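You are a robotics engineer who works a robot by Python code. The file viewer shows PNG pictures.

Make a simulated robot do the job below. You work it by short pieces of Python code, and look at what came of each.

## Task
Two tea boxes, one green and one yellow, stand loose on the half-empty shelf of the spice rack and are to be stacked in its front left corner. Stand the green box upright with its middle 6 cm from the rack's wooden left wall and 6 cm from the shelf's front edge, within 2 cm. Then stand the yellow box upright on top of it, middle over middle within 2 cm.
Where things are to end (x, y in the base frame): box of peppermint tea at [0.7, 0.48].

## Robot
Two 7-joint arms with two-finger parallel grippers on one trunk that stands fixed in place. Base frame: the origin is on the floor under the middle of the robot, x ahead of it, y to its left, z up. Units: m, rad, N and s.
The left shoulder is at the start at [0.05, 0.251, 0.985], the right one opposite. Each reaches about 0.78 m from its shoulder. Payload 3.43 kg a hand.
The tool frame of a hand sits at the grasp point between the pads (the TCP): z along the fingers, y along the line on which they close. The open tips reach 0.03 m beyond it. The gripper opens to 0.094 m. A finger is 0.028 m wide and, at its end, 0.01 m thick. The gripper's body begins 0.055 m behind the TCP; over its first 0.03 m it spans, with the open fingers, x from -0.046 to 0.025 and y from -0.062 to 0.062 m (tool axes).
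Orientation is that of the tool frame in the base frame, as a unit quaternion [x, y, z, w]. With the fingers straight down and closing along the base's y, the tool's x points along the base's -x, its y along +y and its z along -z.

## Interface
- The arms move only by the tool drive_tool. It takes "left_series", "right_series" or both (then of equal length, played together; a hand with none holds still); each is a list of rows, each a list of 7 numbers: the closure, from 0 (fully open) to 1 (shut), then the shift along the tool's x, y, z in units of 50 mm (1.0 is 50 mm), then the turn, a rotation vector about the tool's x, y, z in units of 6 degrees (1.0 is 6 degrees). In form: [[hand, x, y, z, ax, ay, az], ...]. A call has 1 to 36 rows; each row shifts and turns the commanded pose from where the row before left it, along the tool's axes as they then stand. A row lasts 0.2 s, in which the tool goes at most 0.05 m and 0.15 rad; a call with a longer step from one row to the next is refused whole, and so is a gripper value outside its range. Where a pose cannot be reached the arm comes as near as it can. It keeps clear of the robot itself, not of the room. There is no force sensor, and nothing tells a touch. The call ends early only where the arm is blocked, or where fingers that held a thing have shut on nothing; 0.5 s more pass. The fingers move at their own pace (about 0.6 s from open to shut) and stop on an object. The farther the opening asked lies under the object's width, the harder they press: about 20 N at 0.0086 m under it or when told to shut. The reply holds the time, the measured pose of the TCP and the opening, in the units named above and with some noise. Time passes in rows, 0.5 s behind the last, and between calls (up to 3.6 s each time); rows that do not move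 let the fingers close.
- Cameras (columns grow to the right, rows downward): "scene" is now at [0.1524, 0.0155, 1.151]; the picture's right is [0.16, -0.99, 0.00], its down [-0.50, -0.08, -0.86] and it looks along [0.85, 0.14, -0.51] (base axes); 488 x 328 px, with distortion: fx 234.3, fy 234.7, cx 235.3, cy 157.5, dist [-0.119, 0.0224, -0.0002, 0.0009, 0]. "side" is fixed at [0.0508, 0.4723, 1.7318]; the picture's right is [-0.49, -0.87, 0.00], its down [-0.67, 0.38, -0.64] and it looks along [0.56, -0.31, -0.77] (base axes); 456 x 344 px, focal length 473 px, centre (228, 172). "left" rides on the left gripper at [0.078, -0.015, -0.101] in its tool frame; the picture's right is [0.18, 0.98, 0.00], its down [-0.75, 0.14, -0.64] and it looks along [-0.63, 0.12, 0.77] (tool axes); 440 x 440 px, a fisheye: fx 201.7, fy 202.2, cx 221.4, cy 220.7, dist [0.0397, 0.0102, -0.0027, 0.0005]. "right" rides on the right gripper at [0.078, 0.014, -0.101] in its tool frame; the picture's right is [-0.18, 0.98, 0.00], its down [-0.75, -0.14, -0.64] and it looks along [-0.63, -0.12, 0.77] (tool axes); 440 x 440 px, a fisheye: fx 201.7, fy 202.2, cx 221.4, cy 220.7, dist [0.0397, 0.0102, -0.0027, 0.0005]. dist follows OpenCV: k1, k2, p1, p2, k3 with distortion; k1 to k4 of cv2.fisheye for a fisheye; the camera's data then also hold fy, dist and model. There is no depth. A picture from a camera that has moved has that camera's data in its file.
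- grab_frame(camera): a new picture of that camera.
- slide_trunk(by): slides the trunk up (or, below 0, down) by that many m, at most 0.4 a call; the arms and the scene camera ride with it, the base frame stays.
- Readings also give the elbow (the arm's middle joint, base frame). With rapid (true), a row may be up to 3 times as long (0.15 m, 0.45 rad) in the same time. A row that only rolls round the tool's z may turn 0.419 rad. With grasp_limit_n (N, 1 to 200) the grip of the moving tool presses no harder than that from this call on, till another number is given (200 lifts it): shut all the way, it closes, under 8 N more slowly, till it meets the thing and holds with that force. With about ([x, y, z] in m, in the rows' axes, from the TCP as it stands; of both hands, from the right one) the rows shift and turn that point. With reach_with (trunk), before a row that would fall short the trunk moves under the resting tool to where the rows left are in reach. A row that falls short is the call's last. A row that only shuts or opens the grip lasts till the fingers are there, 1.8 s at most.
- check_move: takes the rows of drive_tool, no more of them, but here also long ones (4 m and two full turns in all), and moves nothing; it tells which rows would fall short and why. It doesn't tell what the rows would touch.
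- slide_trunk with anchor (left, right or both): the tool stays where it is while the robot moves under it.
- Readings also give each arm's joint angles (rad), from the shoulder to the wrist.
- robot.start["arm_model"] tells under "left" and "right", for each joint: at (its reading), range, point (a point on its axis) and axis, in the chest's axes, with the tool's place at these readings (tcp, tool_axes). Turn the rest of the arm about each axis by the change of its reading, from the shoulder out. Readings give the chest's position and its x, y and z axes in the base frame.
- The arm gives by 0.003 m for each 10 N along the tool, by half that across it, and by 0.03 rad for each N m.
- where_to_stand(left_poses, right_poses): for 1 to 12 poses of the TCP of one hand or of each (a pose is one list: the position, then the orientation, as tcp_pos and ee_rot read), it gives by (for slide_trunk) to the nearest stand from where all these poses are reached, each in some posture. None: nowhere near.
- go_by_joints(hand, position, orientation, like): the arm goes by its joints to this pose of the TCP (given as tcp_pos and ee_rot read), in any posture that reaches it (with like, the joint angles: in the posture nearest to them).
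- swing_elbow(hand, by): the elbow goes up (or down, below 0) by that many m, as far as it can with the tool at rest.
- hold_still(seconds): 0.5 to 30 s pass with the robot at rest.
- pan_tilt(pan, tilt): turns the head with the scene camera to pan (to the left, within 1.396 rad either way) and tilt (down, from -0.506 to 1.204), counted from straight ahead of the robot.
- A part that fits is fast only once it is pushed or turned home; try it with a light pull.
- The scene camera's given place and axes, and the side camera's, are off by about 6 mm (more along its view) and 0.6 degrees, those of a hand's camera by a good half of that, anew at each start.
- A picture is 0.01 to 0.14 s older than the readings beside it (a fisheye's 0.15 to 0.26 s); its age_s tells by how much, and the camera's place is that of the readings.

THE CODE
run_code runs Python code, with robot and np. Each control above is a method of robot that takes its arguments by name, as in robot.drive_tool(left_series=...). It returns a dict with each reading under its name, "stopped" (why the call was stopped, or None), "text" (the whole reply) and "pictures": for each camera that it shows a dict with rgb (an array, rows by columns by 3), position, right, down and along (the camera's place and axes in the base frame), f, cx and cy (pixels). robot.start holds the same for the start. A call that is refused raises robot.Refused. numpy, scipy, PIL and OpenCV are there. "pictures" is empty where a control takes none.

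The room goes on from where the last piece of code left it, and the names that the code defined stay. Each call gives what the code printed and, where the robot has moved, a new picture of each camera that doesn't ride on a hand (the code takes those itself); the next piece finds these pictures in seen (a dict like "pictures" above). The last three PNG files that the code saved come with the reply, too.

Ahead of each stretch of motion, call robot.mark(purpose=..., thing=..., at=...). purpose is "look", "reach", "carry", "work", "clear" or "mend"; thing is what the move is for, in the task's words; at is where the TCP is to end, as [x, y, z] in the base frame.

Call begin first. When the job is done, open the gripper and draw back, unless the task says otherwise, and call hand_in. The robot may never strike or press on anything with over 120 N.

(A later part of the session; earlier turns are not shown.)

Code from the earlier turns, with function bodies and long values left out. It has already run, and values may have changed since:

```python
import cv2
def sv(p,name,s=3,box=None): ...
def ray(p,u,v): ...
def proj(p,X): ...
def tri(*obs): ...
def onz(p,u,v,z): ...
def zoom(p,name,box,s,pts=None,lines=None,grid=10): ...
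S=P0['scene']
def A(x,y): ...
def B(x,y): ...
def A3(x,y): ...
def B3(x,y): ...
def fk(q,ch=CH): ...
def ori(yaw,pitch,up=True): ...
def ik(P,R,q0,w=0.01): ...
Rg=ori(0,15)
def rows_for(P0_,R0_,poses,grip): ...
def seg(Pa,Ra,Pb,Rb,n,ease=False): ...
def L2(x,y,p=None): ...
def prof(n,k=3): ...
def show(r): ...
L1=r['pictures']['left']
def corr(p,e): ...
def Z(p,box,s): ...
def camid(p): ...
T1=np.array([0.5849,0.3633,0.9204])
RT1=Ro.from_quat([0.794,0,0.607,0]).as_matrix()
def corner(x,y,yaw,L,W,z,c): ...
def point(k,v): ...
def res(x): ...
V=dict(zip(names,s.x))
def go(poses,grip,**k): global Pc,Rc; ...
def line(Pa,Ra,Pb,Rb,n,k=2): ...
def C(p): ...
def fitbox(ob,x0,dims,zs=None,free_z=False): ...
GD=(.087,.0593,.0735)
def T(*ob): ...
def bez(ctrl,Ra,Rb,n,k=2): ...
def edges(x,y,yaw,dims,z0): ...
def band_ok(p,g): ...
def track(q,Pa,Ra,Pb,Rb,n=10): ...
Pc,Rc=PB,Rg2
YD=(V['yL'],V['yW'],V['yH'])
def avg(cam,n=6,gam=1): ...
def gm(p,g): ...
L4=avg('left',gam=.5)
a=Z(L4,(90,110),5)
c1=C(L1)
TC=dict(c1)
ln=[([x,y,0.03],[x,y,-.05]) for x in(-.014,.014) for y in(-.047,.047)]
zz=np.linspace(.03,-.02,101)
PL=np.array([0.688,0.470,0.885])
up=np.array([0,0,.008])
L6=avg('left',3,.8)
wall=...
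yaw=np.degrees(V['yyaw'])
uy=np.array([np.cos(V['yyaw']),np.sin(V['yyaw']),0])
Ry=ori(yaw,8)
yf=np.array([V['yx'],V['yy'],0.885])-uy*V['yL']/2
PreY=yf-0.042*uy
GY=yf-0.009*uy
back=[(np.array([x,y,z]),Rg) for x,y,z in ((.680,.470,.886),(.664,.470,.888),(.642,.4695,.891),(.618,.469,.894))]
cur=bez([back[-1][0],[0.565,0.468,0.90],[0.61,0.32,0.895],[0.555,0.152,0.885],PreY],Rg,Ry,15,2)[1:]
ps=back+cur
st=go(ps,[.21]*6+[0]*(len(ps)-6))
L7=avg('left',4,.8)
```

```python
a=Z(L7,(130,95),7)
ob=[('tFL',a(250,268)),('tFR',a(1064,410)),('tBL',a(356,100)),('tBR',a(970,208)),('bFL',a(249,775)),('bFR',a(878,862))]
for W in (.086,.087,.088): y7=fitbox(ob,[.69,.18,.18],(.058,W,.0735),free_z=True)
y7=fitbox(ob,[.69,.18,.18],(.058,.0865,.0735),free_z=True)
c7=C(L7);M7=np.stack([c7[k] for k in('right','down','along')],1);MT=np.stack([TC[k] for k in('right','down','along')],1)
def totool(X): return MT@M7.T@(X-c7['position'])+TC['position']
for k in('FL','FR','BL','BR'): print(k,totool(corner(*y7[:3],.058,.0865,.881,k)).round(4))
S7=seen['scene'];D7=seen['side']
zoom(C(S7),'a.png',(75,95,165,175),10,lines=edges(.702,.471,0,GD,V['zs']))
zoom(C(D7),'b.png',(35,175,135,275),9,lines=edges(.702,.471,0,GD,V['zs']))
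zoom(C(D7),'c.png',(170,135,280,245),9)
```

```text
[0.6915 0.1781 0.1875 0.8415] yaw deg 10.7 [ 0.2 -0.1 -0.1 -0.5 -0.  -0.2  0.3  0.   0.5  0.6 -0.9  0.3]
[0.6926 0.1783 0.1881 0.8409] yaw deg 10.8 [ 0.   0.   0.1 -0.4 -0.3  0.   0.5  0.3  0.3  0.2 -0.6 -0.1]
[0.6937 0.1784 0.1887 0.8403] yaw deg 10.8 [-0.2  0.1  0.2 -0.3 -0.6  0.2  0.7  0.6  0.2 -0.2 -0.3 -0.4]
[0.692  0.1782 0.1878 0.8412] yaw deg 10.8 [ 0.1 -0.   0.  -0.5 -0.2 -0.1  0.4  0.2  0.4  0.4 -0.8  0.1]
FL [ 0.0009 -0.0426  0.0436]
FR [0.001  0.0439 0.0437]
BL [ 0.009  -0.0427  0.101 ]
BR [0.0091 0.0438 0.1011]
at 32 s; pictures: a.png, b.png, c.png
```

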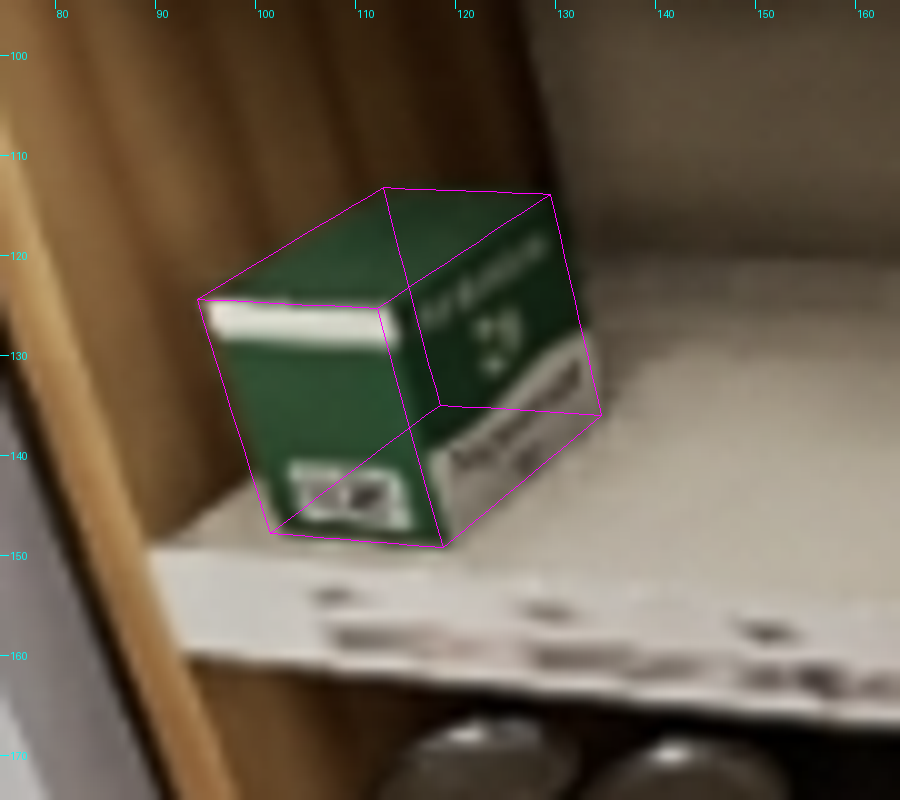

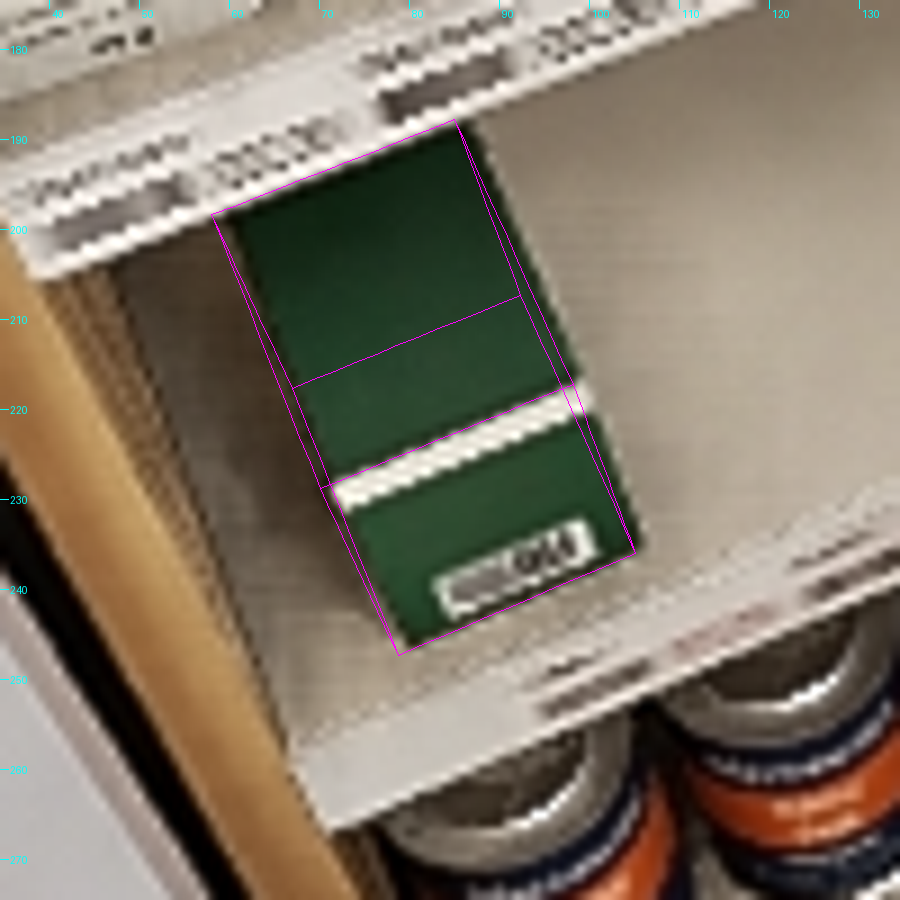

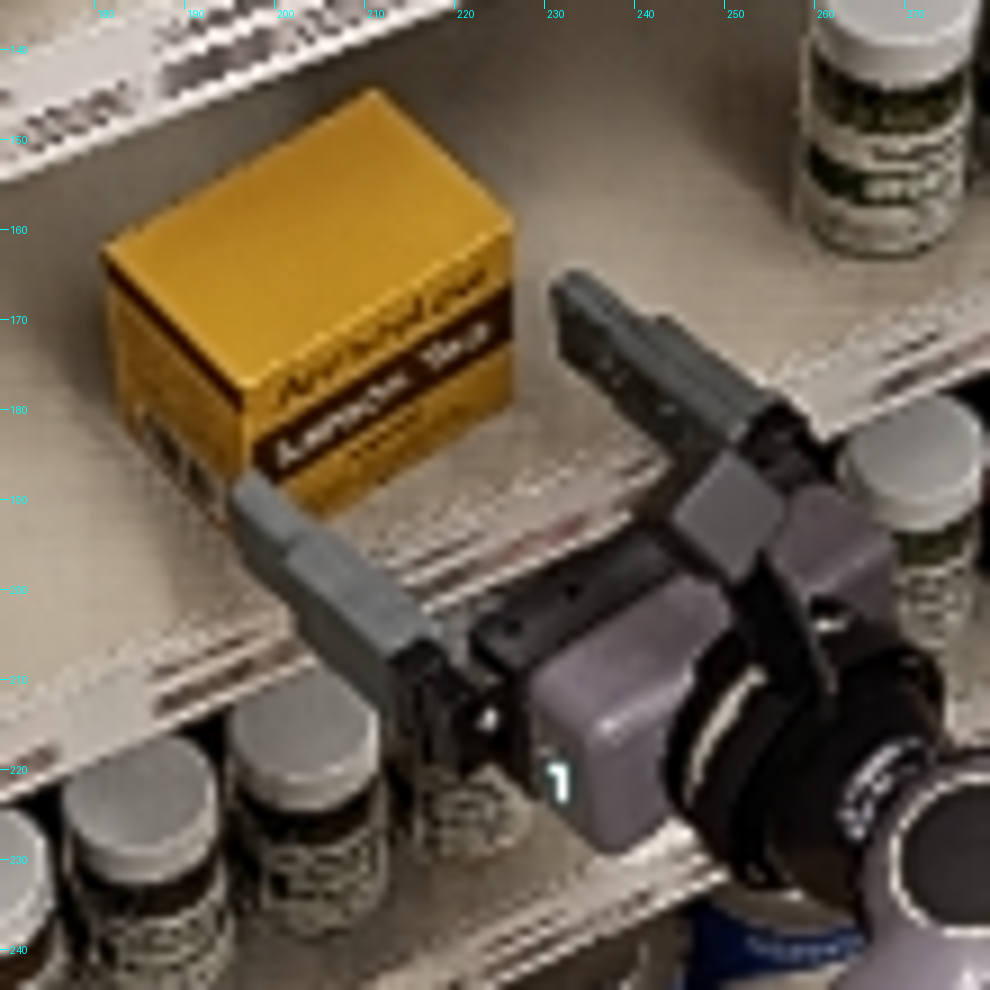

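```python
GY=Pc+0.035*uy+Rc[:,1]*0.0007
robot.mark(purpose='reach',thing='yellow tea box',at=GY.round(4).tolist())
st=go(line(Pc,Rc,GY,Ry,6),0)
Lx=avg('left',3,.8)
YD=(.058,.0865,.0735)
def ymask(p):
    h=cv2.cvtColor(np.asarray(p['rgb']).astype(np.uint8),cv2.COLOR_RGB2HSV)
    return (h[...,0]>15)&(h[...,0]<30)&(h[...,1]>140)&(h[...,2]>110)
m=ymask(Lx)
def hit(dl,dw,ks): return [bool(m[int(round(v)),int(round(u))]) for u,v in proj(C(Lx),[corner(*y7[:3],YD[0]+dl,YD[1]+dw,y7[3]+YD[2],k) for k in ks])]
ins=hit(-.009,-.009,('FL','FR','BL','BR'));outs=hit(.012,-.009,('BL','BR'));print(ins,outs)
if all(ins) and not any(outs): st=go([(Pc,Rc)],1,grasp_limit_n=16)
st8=st
L8=avg('left',3,.8)
zoom(C(Lx),'b.png',(90,90,350,290),5,lines=edges(*y7[:3],YD,y7[3]))
zoom(C(L8),'a.png',(90,90,350,290),5,lines=edges(*y7[:3],YD,y7[3]))
```

```text
{'stopped': None, 't': 33.1, 'left_tcp_pos': [0.657, 0.1717, 0.8861], 'left_ee_rot': [0.751, 0.069, 0.654, -0.061], 'left_width': 0.0941, 'left_joint angles': [1.033, 0.419, -1.049, 1.564, -0.248, -1.192, -1.901], 'left_elbow': [0.296, 0.3544, 0.8489], "left joints allow a turn about the tool's z of": [2.094, -2.793], 'chest position': [0.0007, -0.0016, 0.9868]}
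[True, True, True, True] [False, False]
{'stopped': None, 't': 34.0, 'left_tcp_pos': [0.6572, 0.1718, 0.8862], 'left_ee_rot': [0.752, 0.069, 0.653, -0.061], 'left_width': 0.0896, 'left_joint angles': [1.033, 0.419, -1.049, 1.564, -0.248, -1.19, -1.899], 'left_elbow': [0.296, 0.3544, 0.8489], "left joints allow a turn about the tool's z of": [2.094, -2.793], 'chest position': [0.0007, -0.0016, 0.9868]}
at 34 s; pictures: scene, side, b.png, a.png
```

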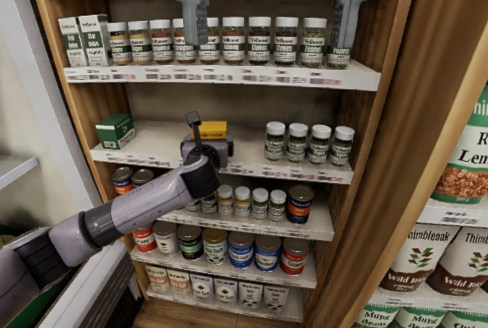

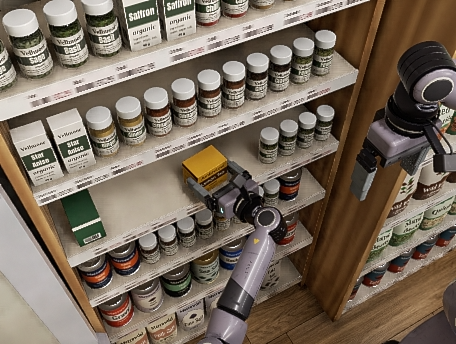

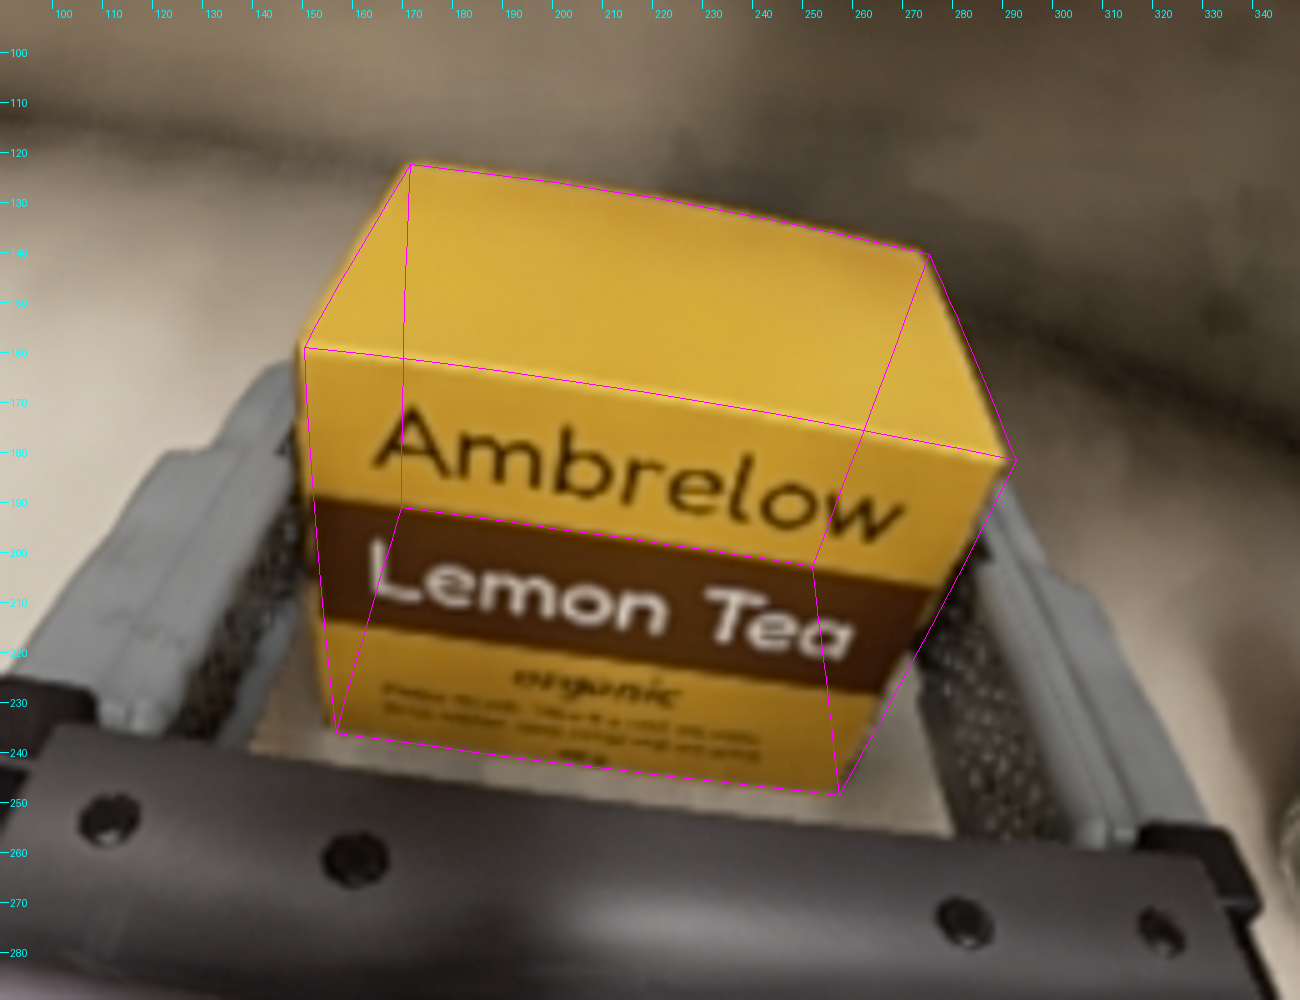

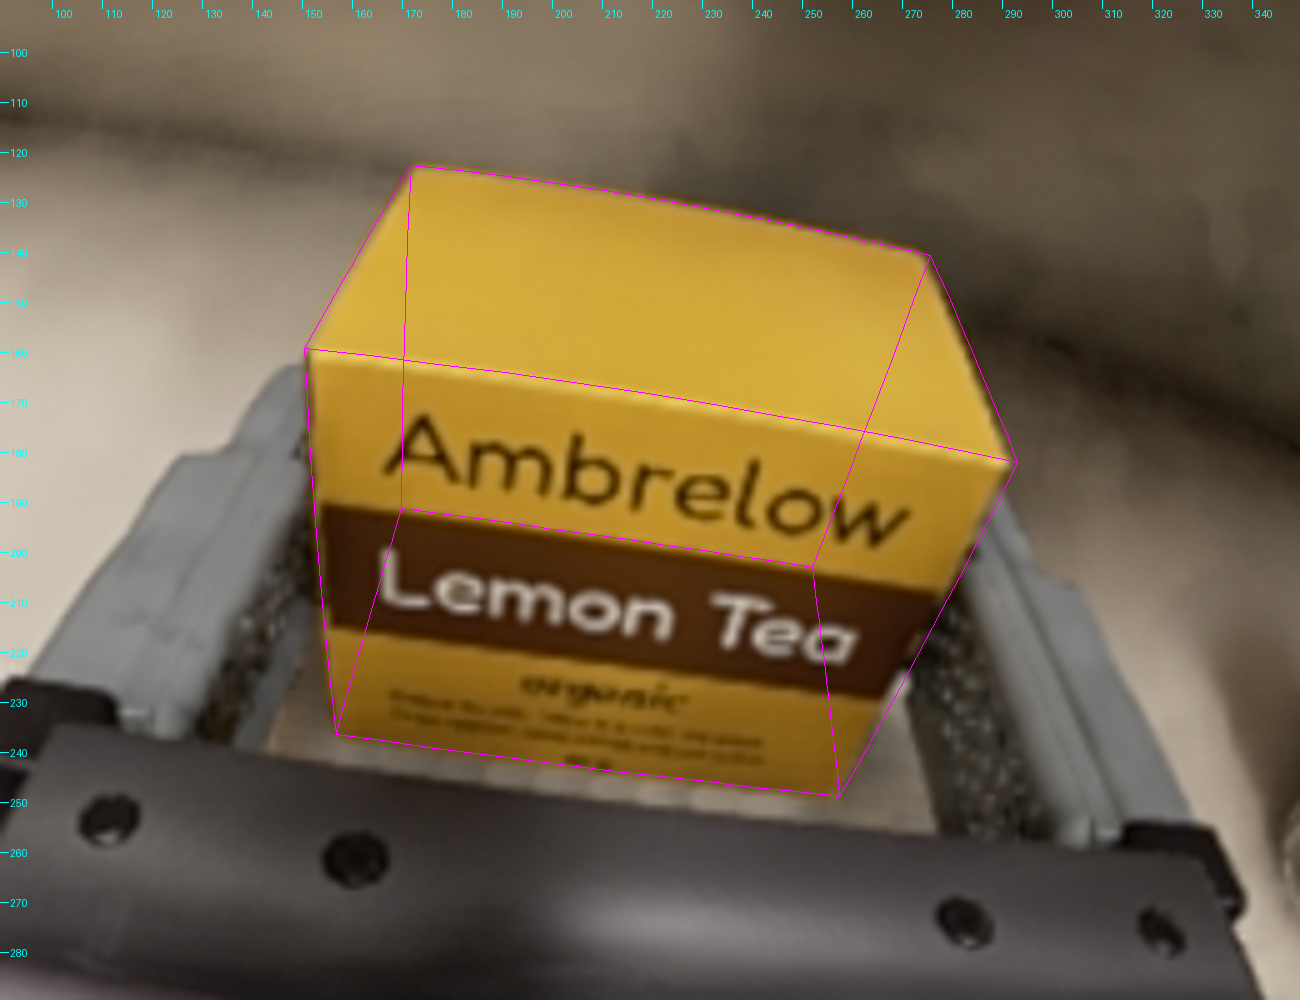

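```python
PY=np.array([0.6677,0.4611,0.885+0.0735]);H=PY[2]+0.015
robot.mark(purpose='carry',thing='yellow tea box',at=PY.round(4).tolist())
mid=np.array([0.664,0.34,H])
p1=bez([Pc,Pc+[0,0.005,0.06],[0.66,0.23,H],mid],Rc,Ry,11,3);p2=line(mid,Ry,[PY[0],PY[1]-.001,H],Ry,8,3)
t=robot.check_move(left_series=rows_for(Pc,Rc,p1+p2+[(PY,Ry),(PY-0.12*uy,Ry)],1))['text'];print(t);assert 'every row' in t
st=go(p1,1)
Lx=avg('left',2,.8)
def ym(p):
    x=np.asarray(p['rgb']).astype(float)[110:260,140:300];return (x[...,0]>1.9*x[...,2])&(x[...,1]>1.6*x[...,2])&(x[...,0]>70)
m0,m1=ym(L8),ym(Lx);iou=(m0&m1).sum()/(m0|m1).sum();print(iou)
if iou>.88 and st['left_width']>.085: st=go(p2,1)
L9=avg('left',3,.8)
zoom(C(L9),'a.png',(0,0,440,440),2,lines=edges(.7025,.4695,0,GD,V['zs'])+wall,grid=20)
```

```text
every row is in reach
{'stopped': None, 't': 36.6, 'left_tcp_pos': [0.6656, 0.339, 0.973], 'left_ee_rot': [0.752, 0.068, 0.652, -0.06], 'left_width': 0.0895, 'left_joint angles': [1.127, 0.803, -0.878, 1.618, 0.155, -0.963, -2.135], 'left_elbow': [0.2534, 0.4539, 0.9023], "left joints allow a turn about the tool's z of": [1.92, -3.84], 'chest position': [0.0008, -0.0016, 0.9868]}
0.6794212218649518
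at 37 s; pictures: scene, side, a.png
```

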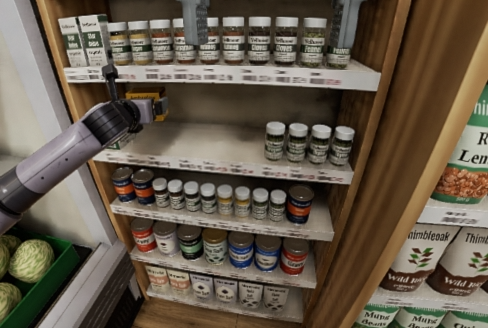

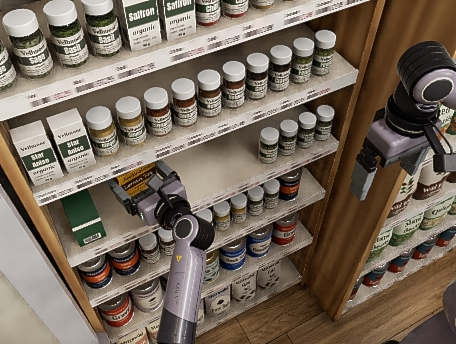

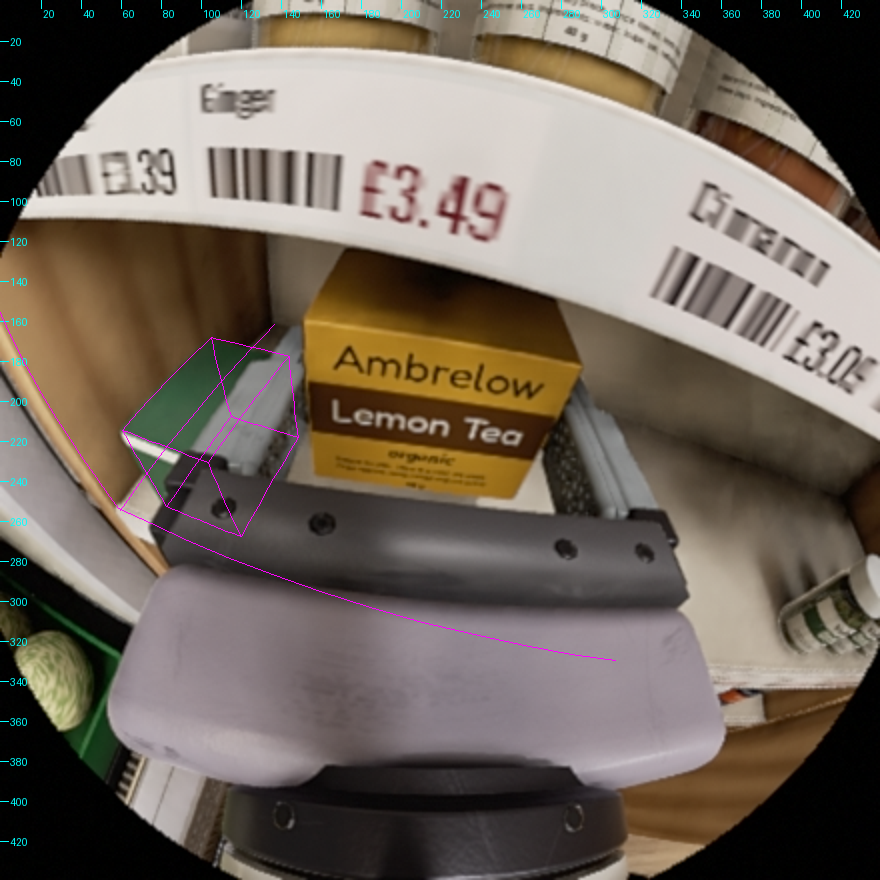

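```python
PY=np.array([0.6672,0.4613,0.9590])
robot.mark(purpose='carry',thing='yellow tea box',at=PY.round(4).tolist())
ov=np.array([PY[0],PY[1],H-.003])
st=go(line(Pc,Rc,ov,Ry,8,3)+line(ov,Ry,PY,Ry,4,1),1)
L9=avg('left',3,.8)
zoom(C(L9),'a.png',(40,60,360,320),4,lines=edges(.7025,.4695,0,GD,V['zs'])+wall,grid=20)
D9=avg('side',2)
zoom(C(D9),'b.png',(25,170,145,290),8,lines=edges(.7025,.4695,0,GD,V['zs']))
```

```text
{'stopped': None, 't': 39.2, 'left_tcp_pos': [0.6668, 0.4607, 0.9602], 'left_ee_rot': [0.751, 0.069, 0.654, -0.06], 'left_width': 0.0895, 'left_joint angles': [1.101, 1.002, -0.866, 1.44, 0.351, -0.63, -2.246], 'left_elbow': [0.211, 0.4935, 0.9194], "left joints allow a turn about the tool's z of": [1.92, -6.283], 'chest position': [0.0006, -0.0017, 0.9869]}
at 39 s; pictures: scene, side, a.png, b.png
```

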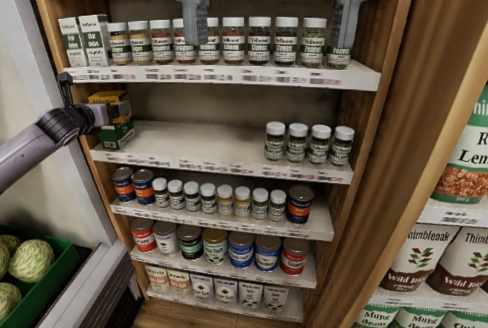

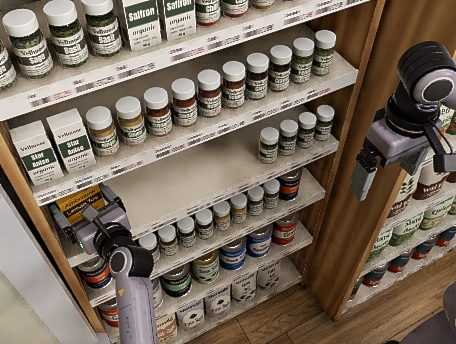

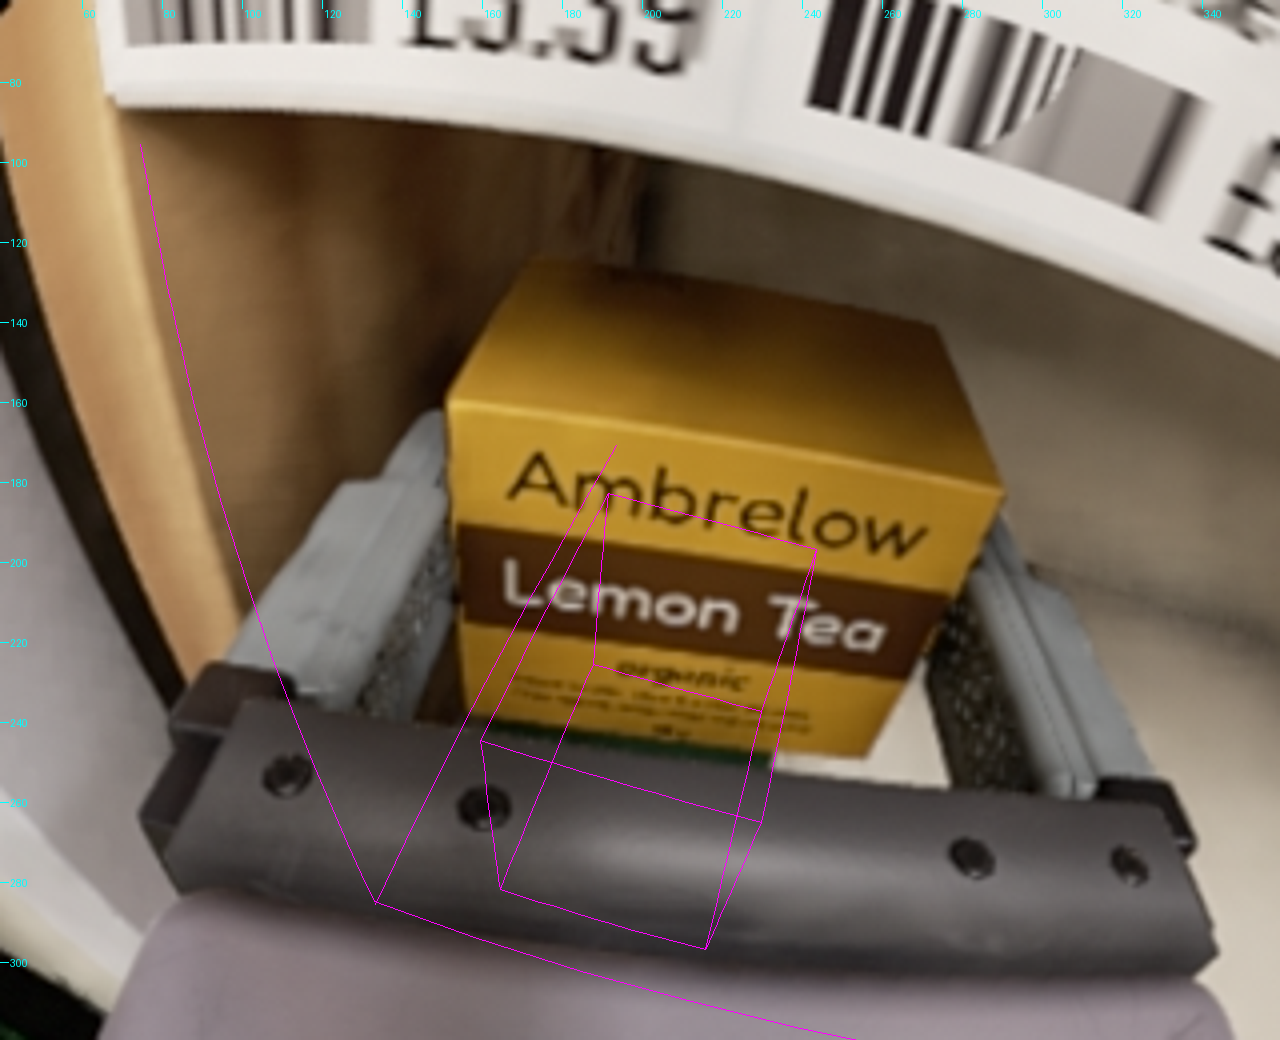

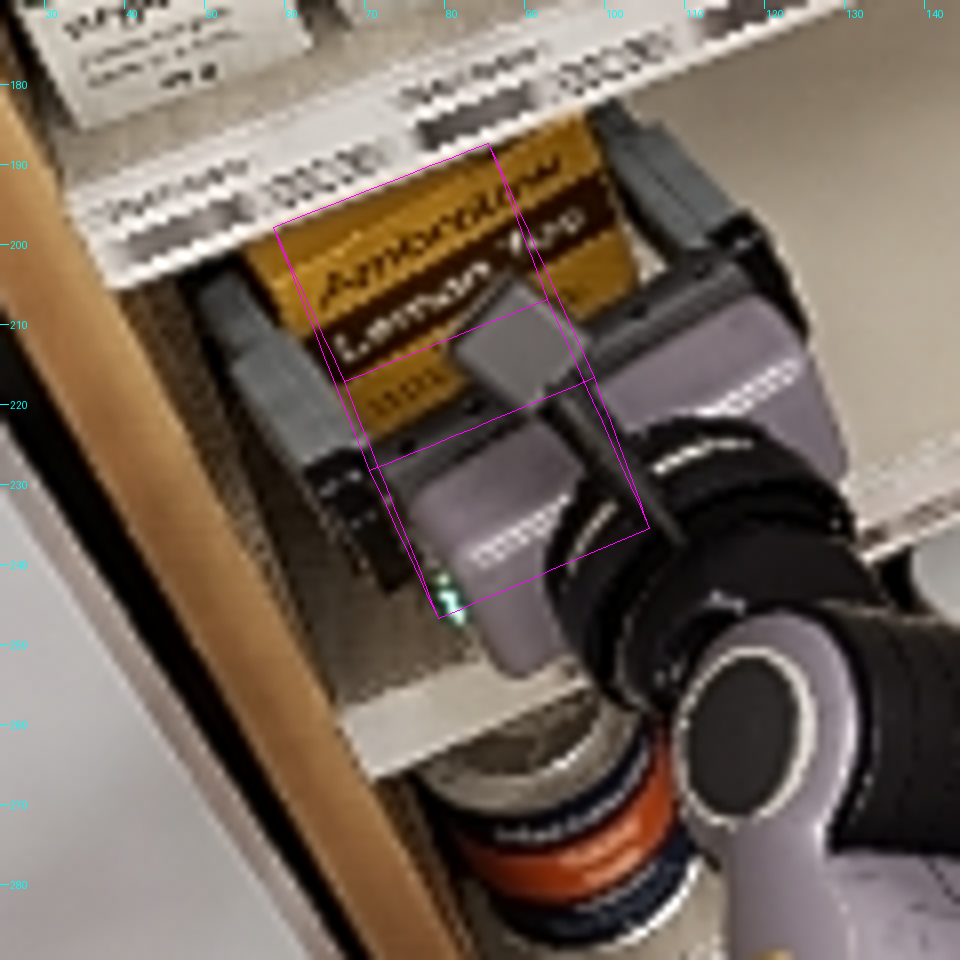

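```python
END=PY-0.16*uy
robot.mark(purpose='clear',thing='yellow tea box',at=END.round(4).tolist())
st=go([(Pc,Rc)],0)
assert st['left_width']>.093
st=go([(PY-d*uy,Ry) for d in (.004,.011,.02,.032,.05,.075,.105,.132,.151,.16)],0)
L10=avg('left',4,.8);S10=avg('scene',3,.8);D10=avg('side',3,.8)
ee=edges(.7025,.4695,0,GD,V['zs'])+edges(.7016,.467,.187,YD,V['zs']+GD[2])
zoom(C(L10),'a.png',(110,70,310,240),5,lines=ee+wall)
zoom(C(S10),'b.png',(60,70,170,175),8,lines=ee)
zoom(C(D10),'c.png',(25,170,145,290),8,lines=ee)
```

```text
{'stopped': None, 't': 39.8, 'left_tcp_pos': [0.6683, 0.4625, 0.9589], 'left_ee_rot': [0.751, 0.068, 0.654, -0.06], 'left_width': 0.0938, 'left_joint angles': [1.098, 1.005, -0.866, 1.438, 0.351, -0.627, -2.244], 'left_elbow': [0.2108, 0.4926, 0.9178], "left joints allow a turn about the tool's z of": [1.92, -6.283], 'chest position': [0.0007, -0.0016, 0.9868]}
{'stopped': None, 't': 42.3, 'left_tcp_pos': [0.5082, 0.4333, 0.957], 'left_ee_rot': [0.751, 0.068, 0.654, -0.06], 'left_width': 0.0938, 'left_joint angles': [0.777, 1.538, -0.77, 2.161, 0.194, -0.81, -1.731], 'left_elbow': [0.077, 0.548, 0.977], "left joints allow a turn about the tool's z of": [1.222, -4.712], 'chest position': [0.0007, -0.0016, 0.9868]}
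at 42 s; pictures: scene, side, a.png, b.png, c.png
```

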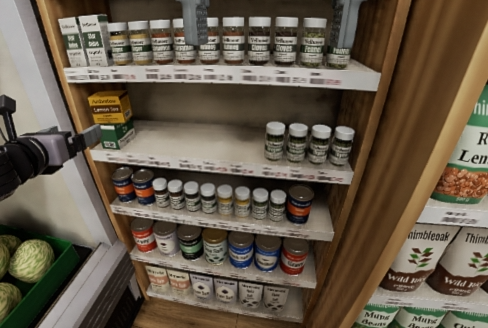

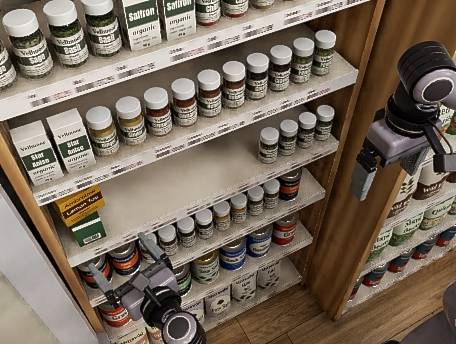

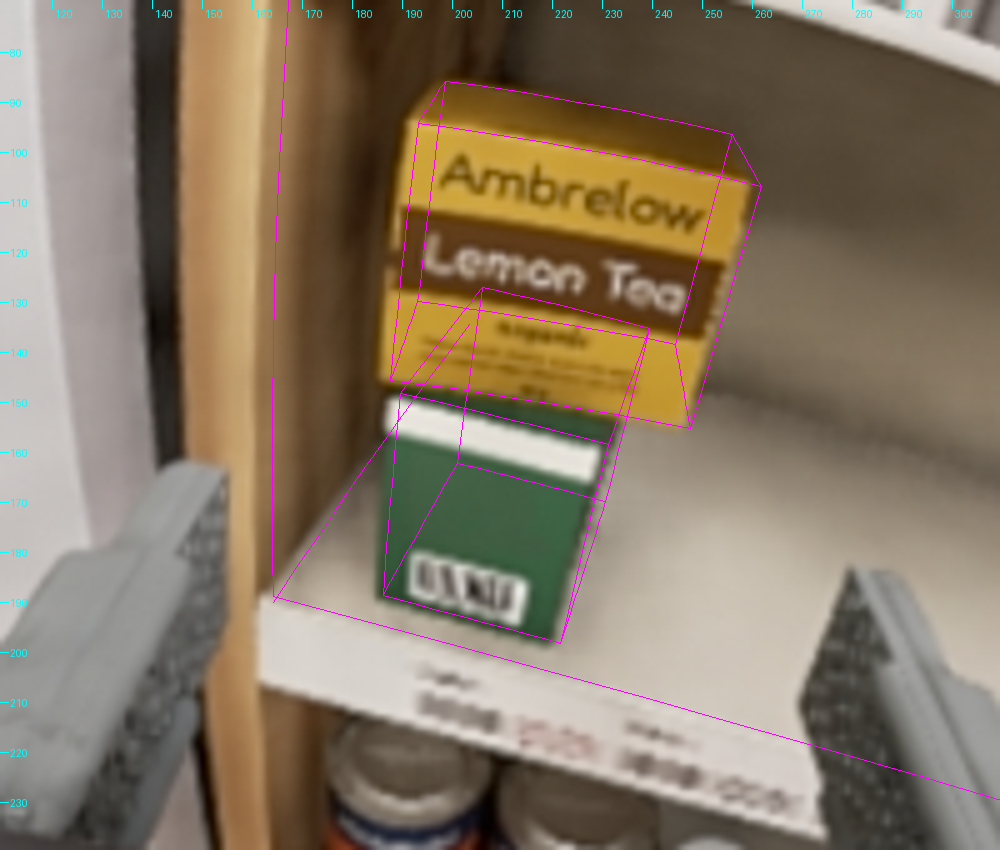

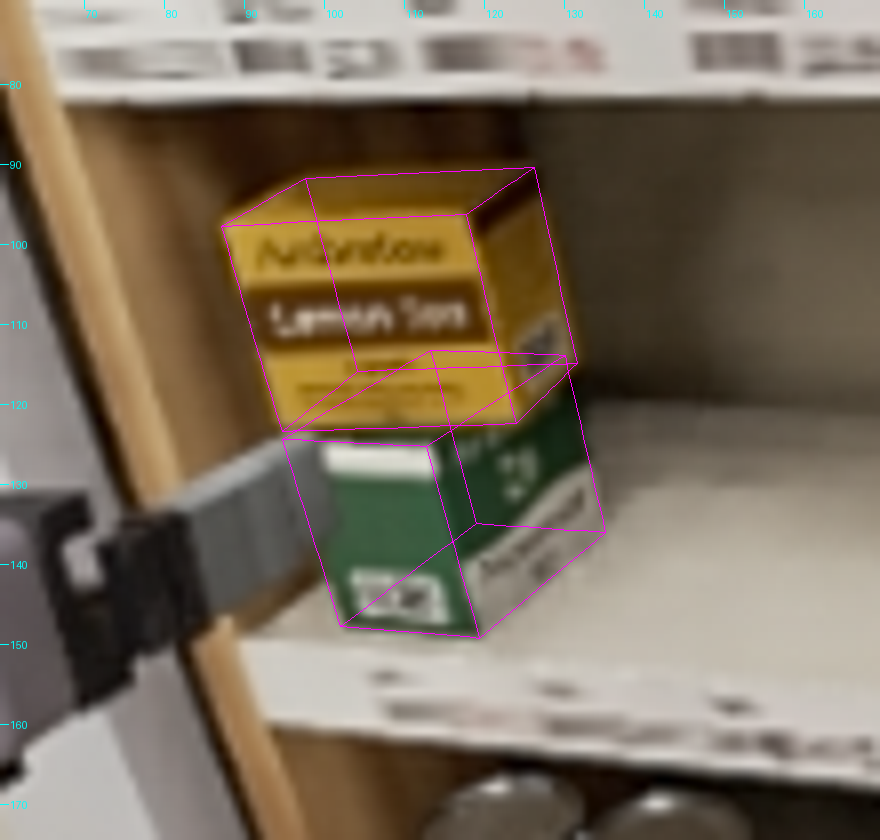

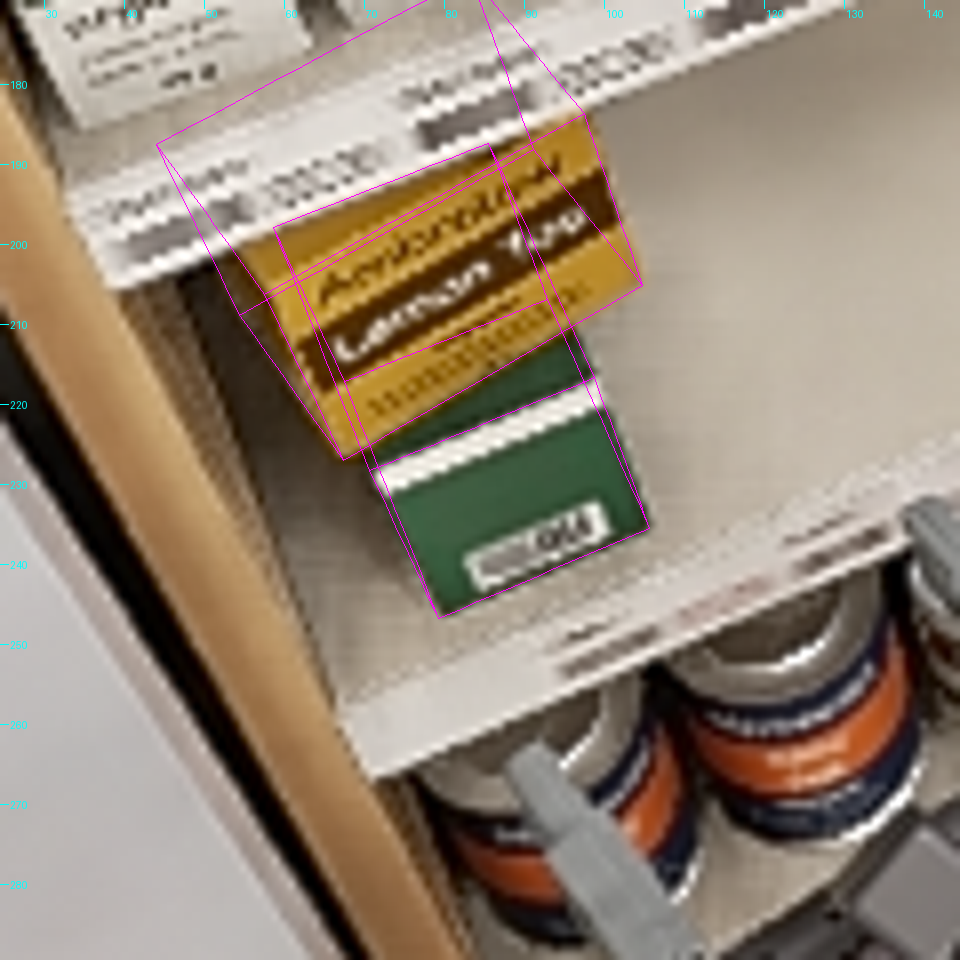

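Request:
hand_in()

```text
Handed in.
```

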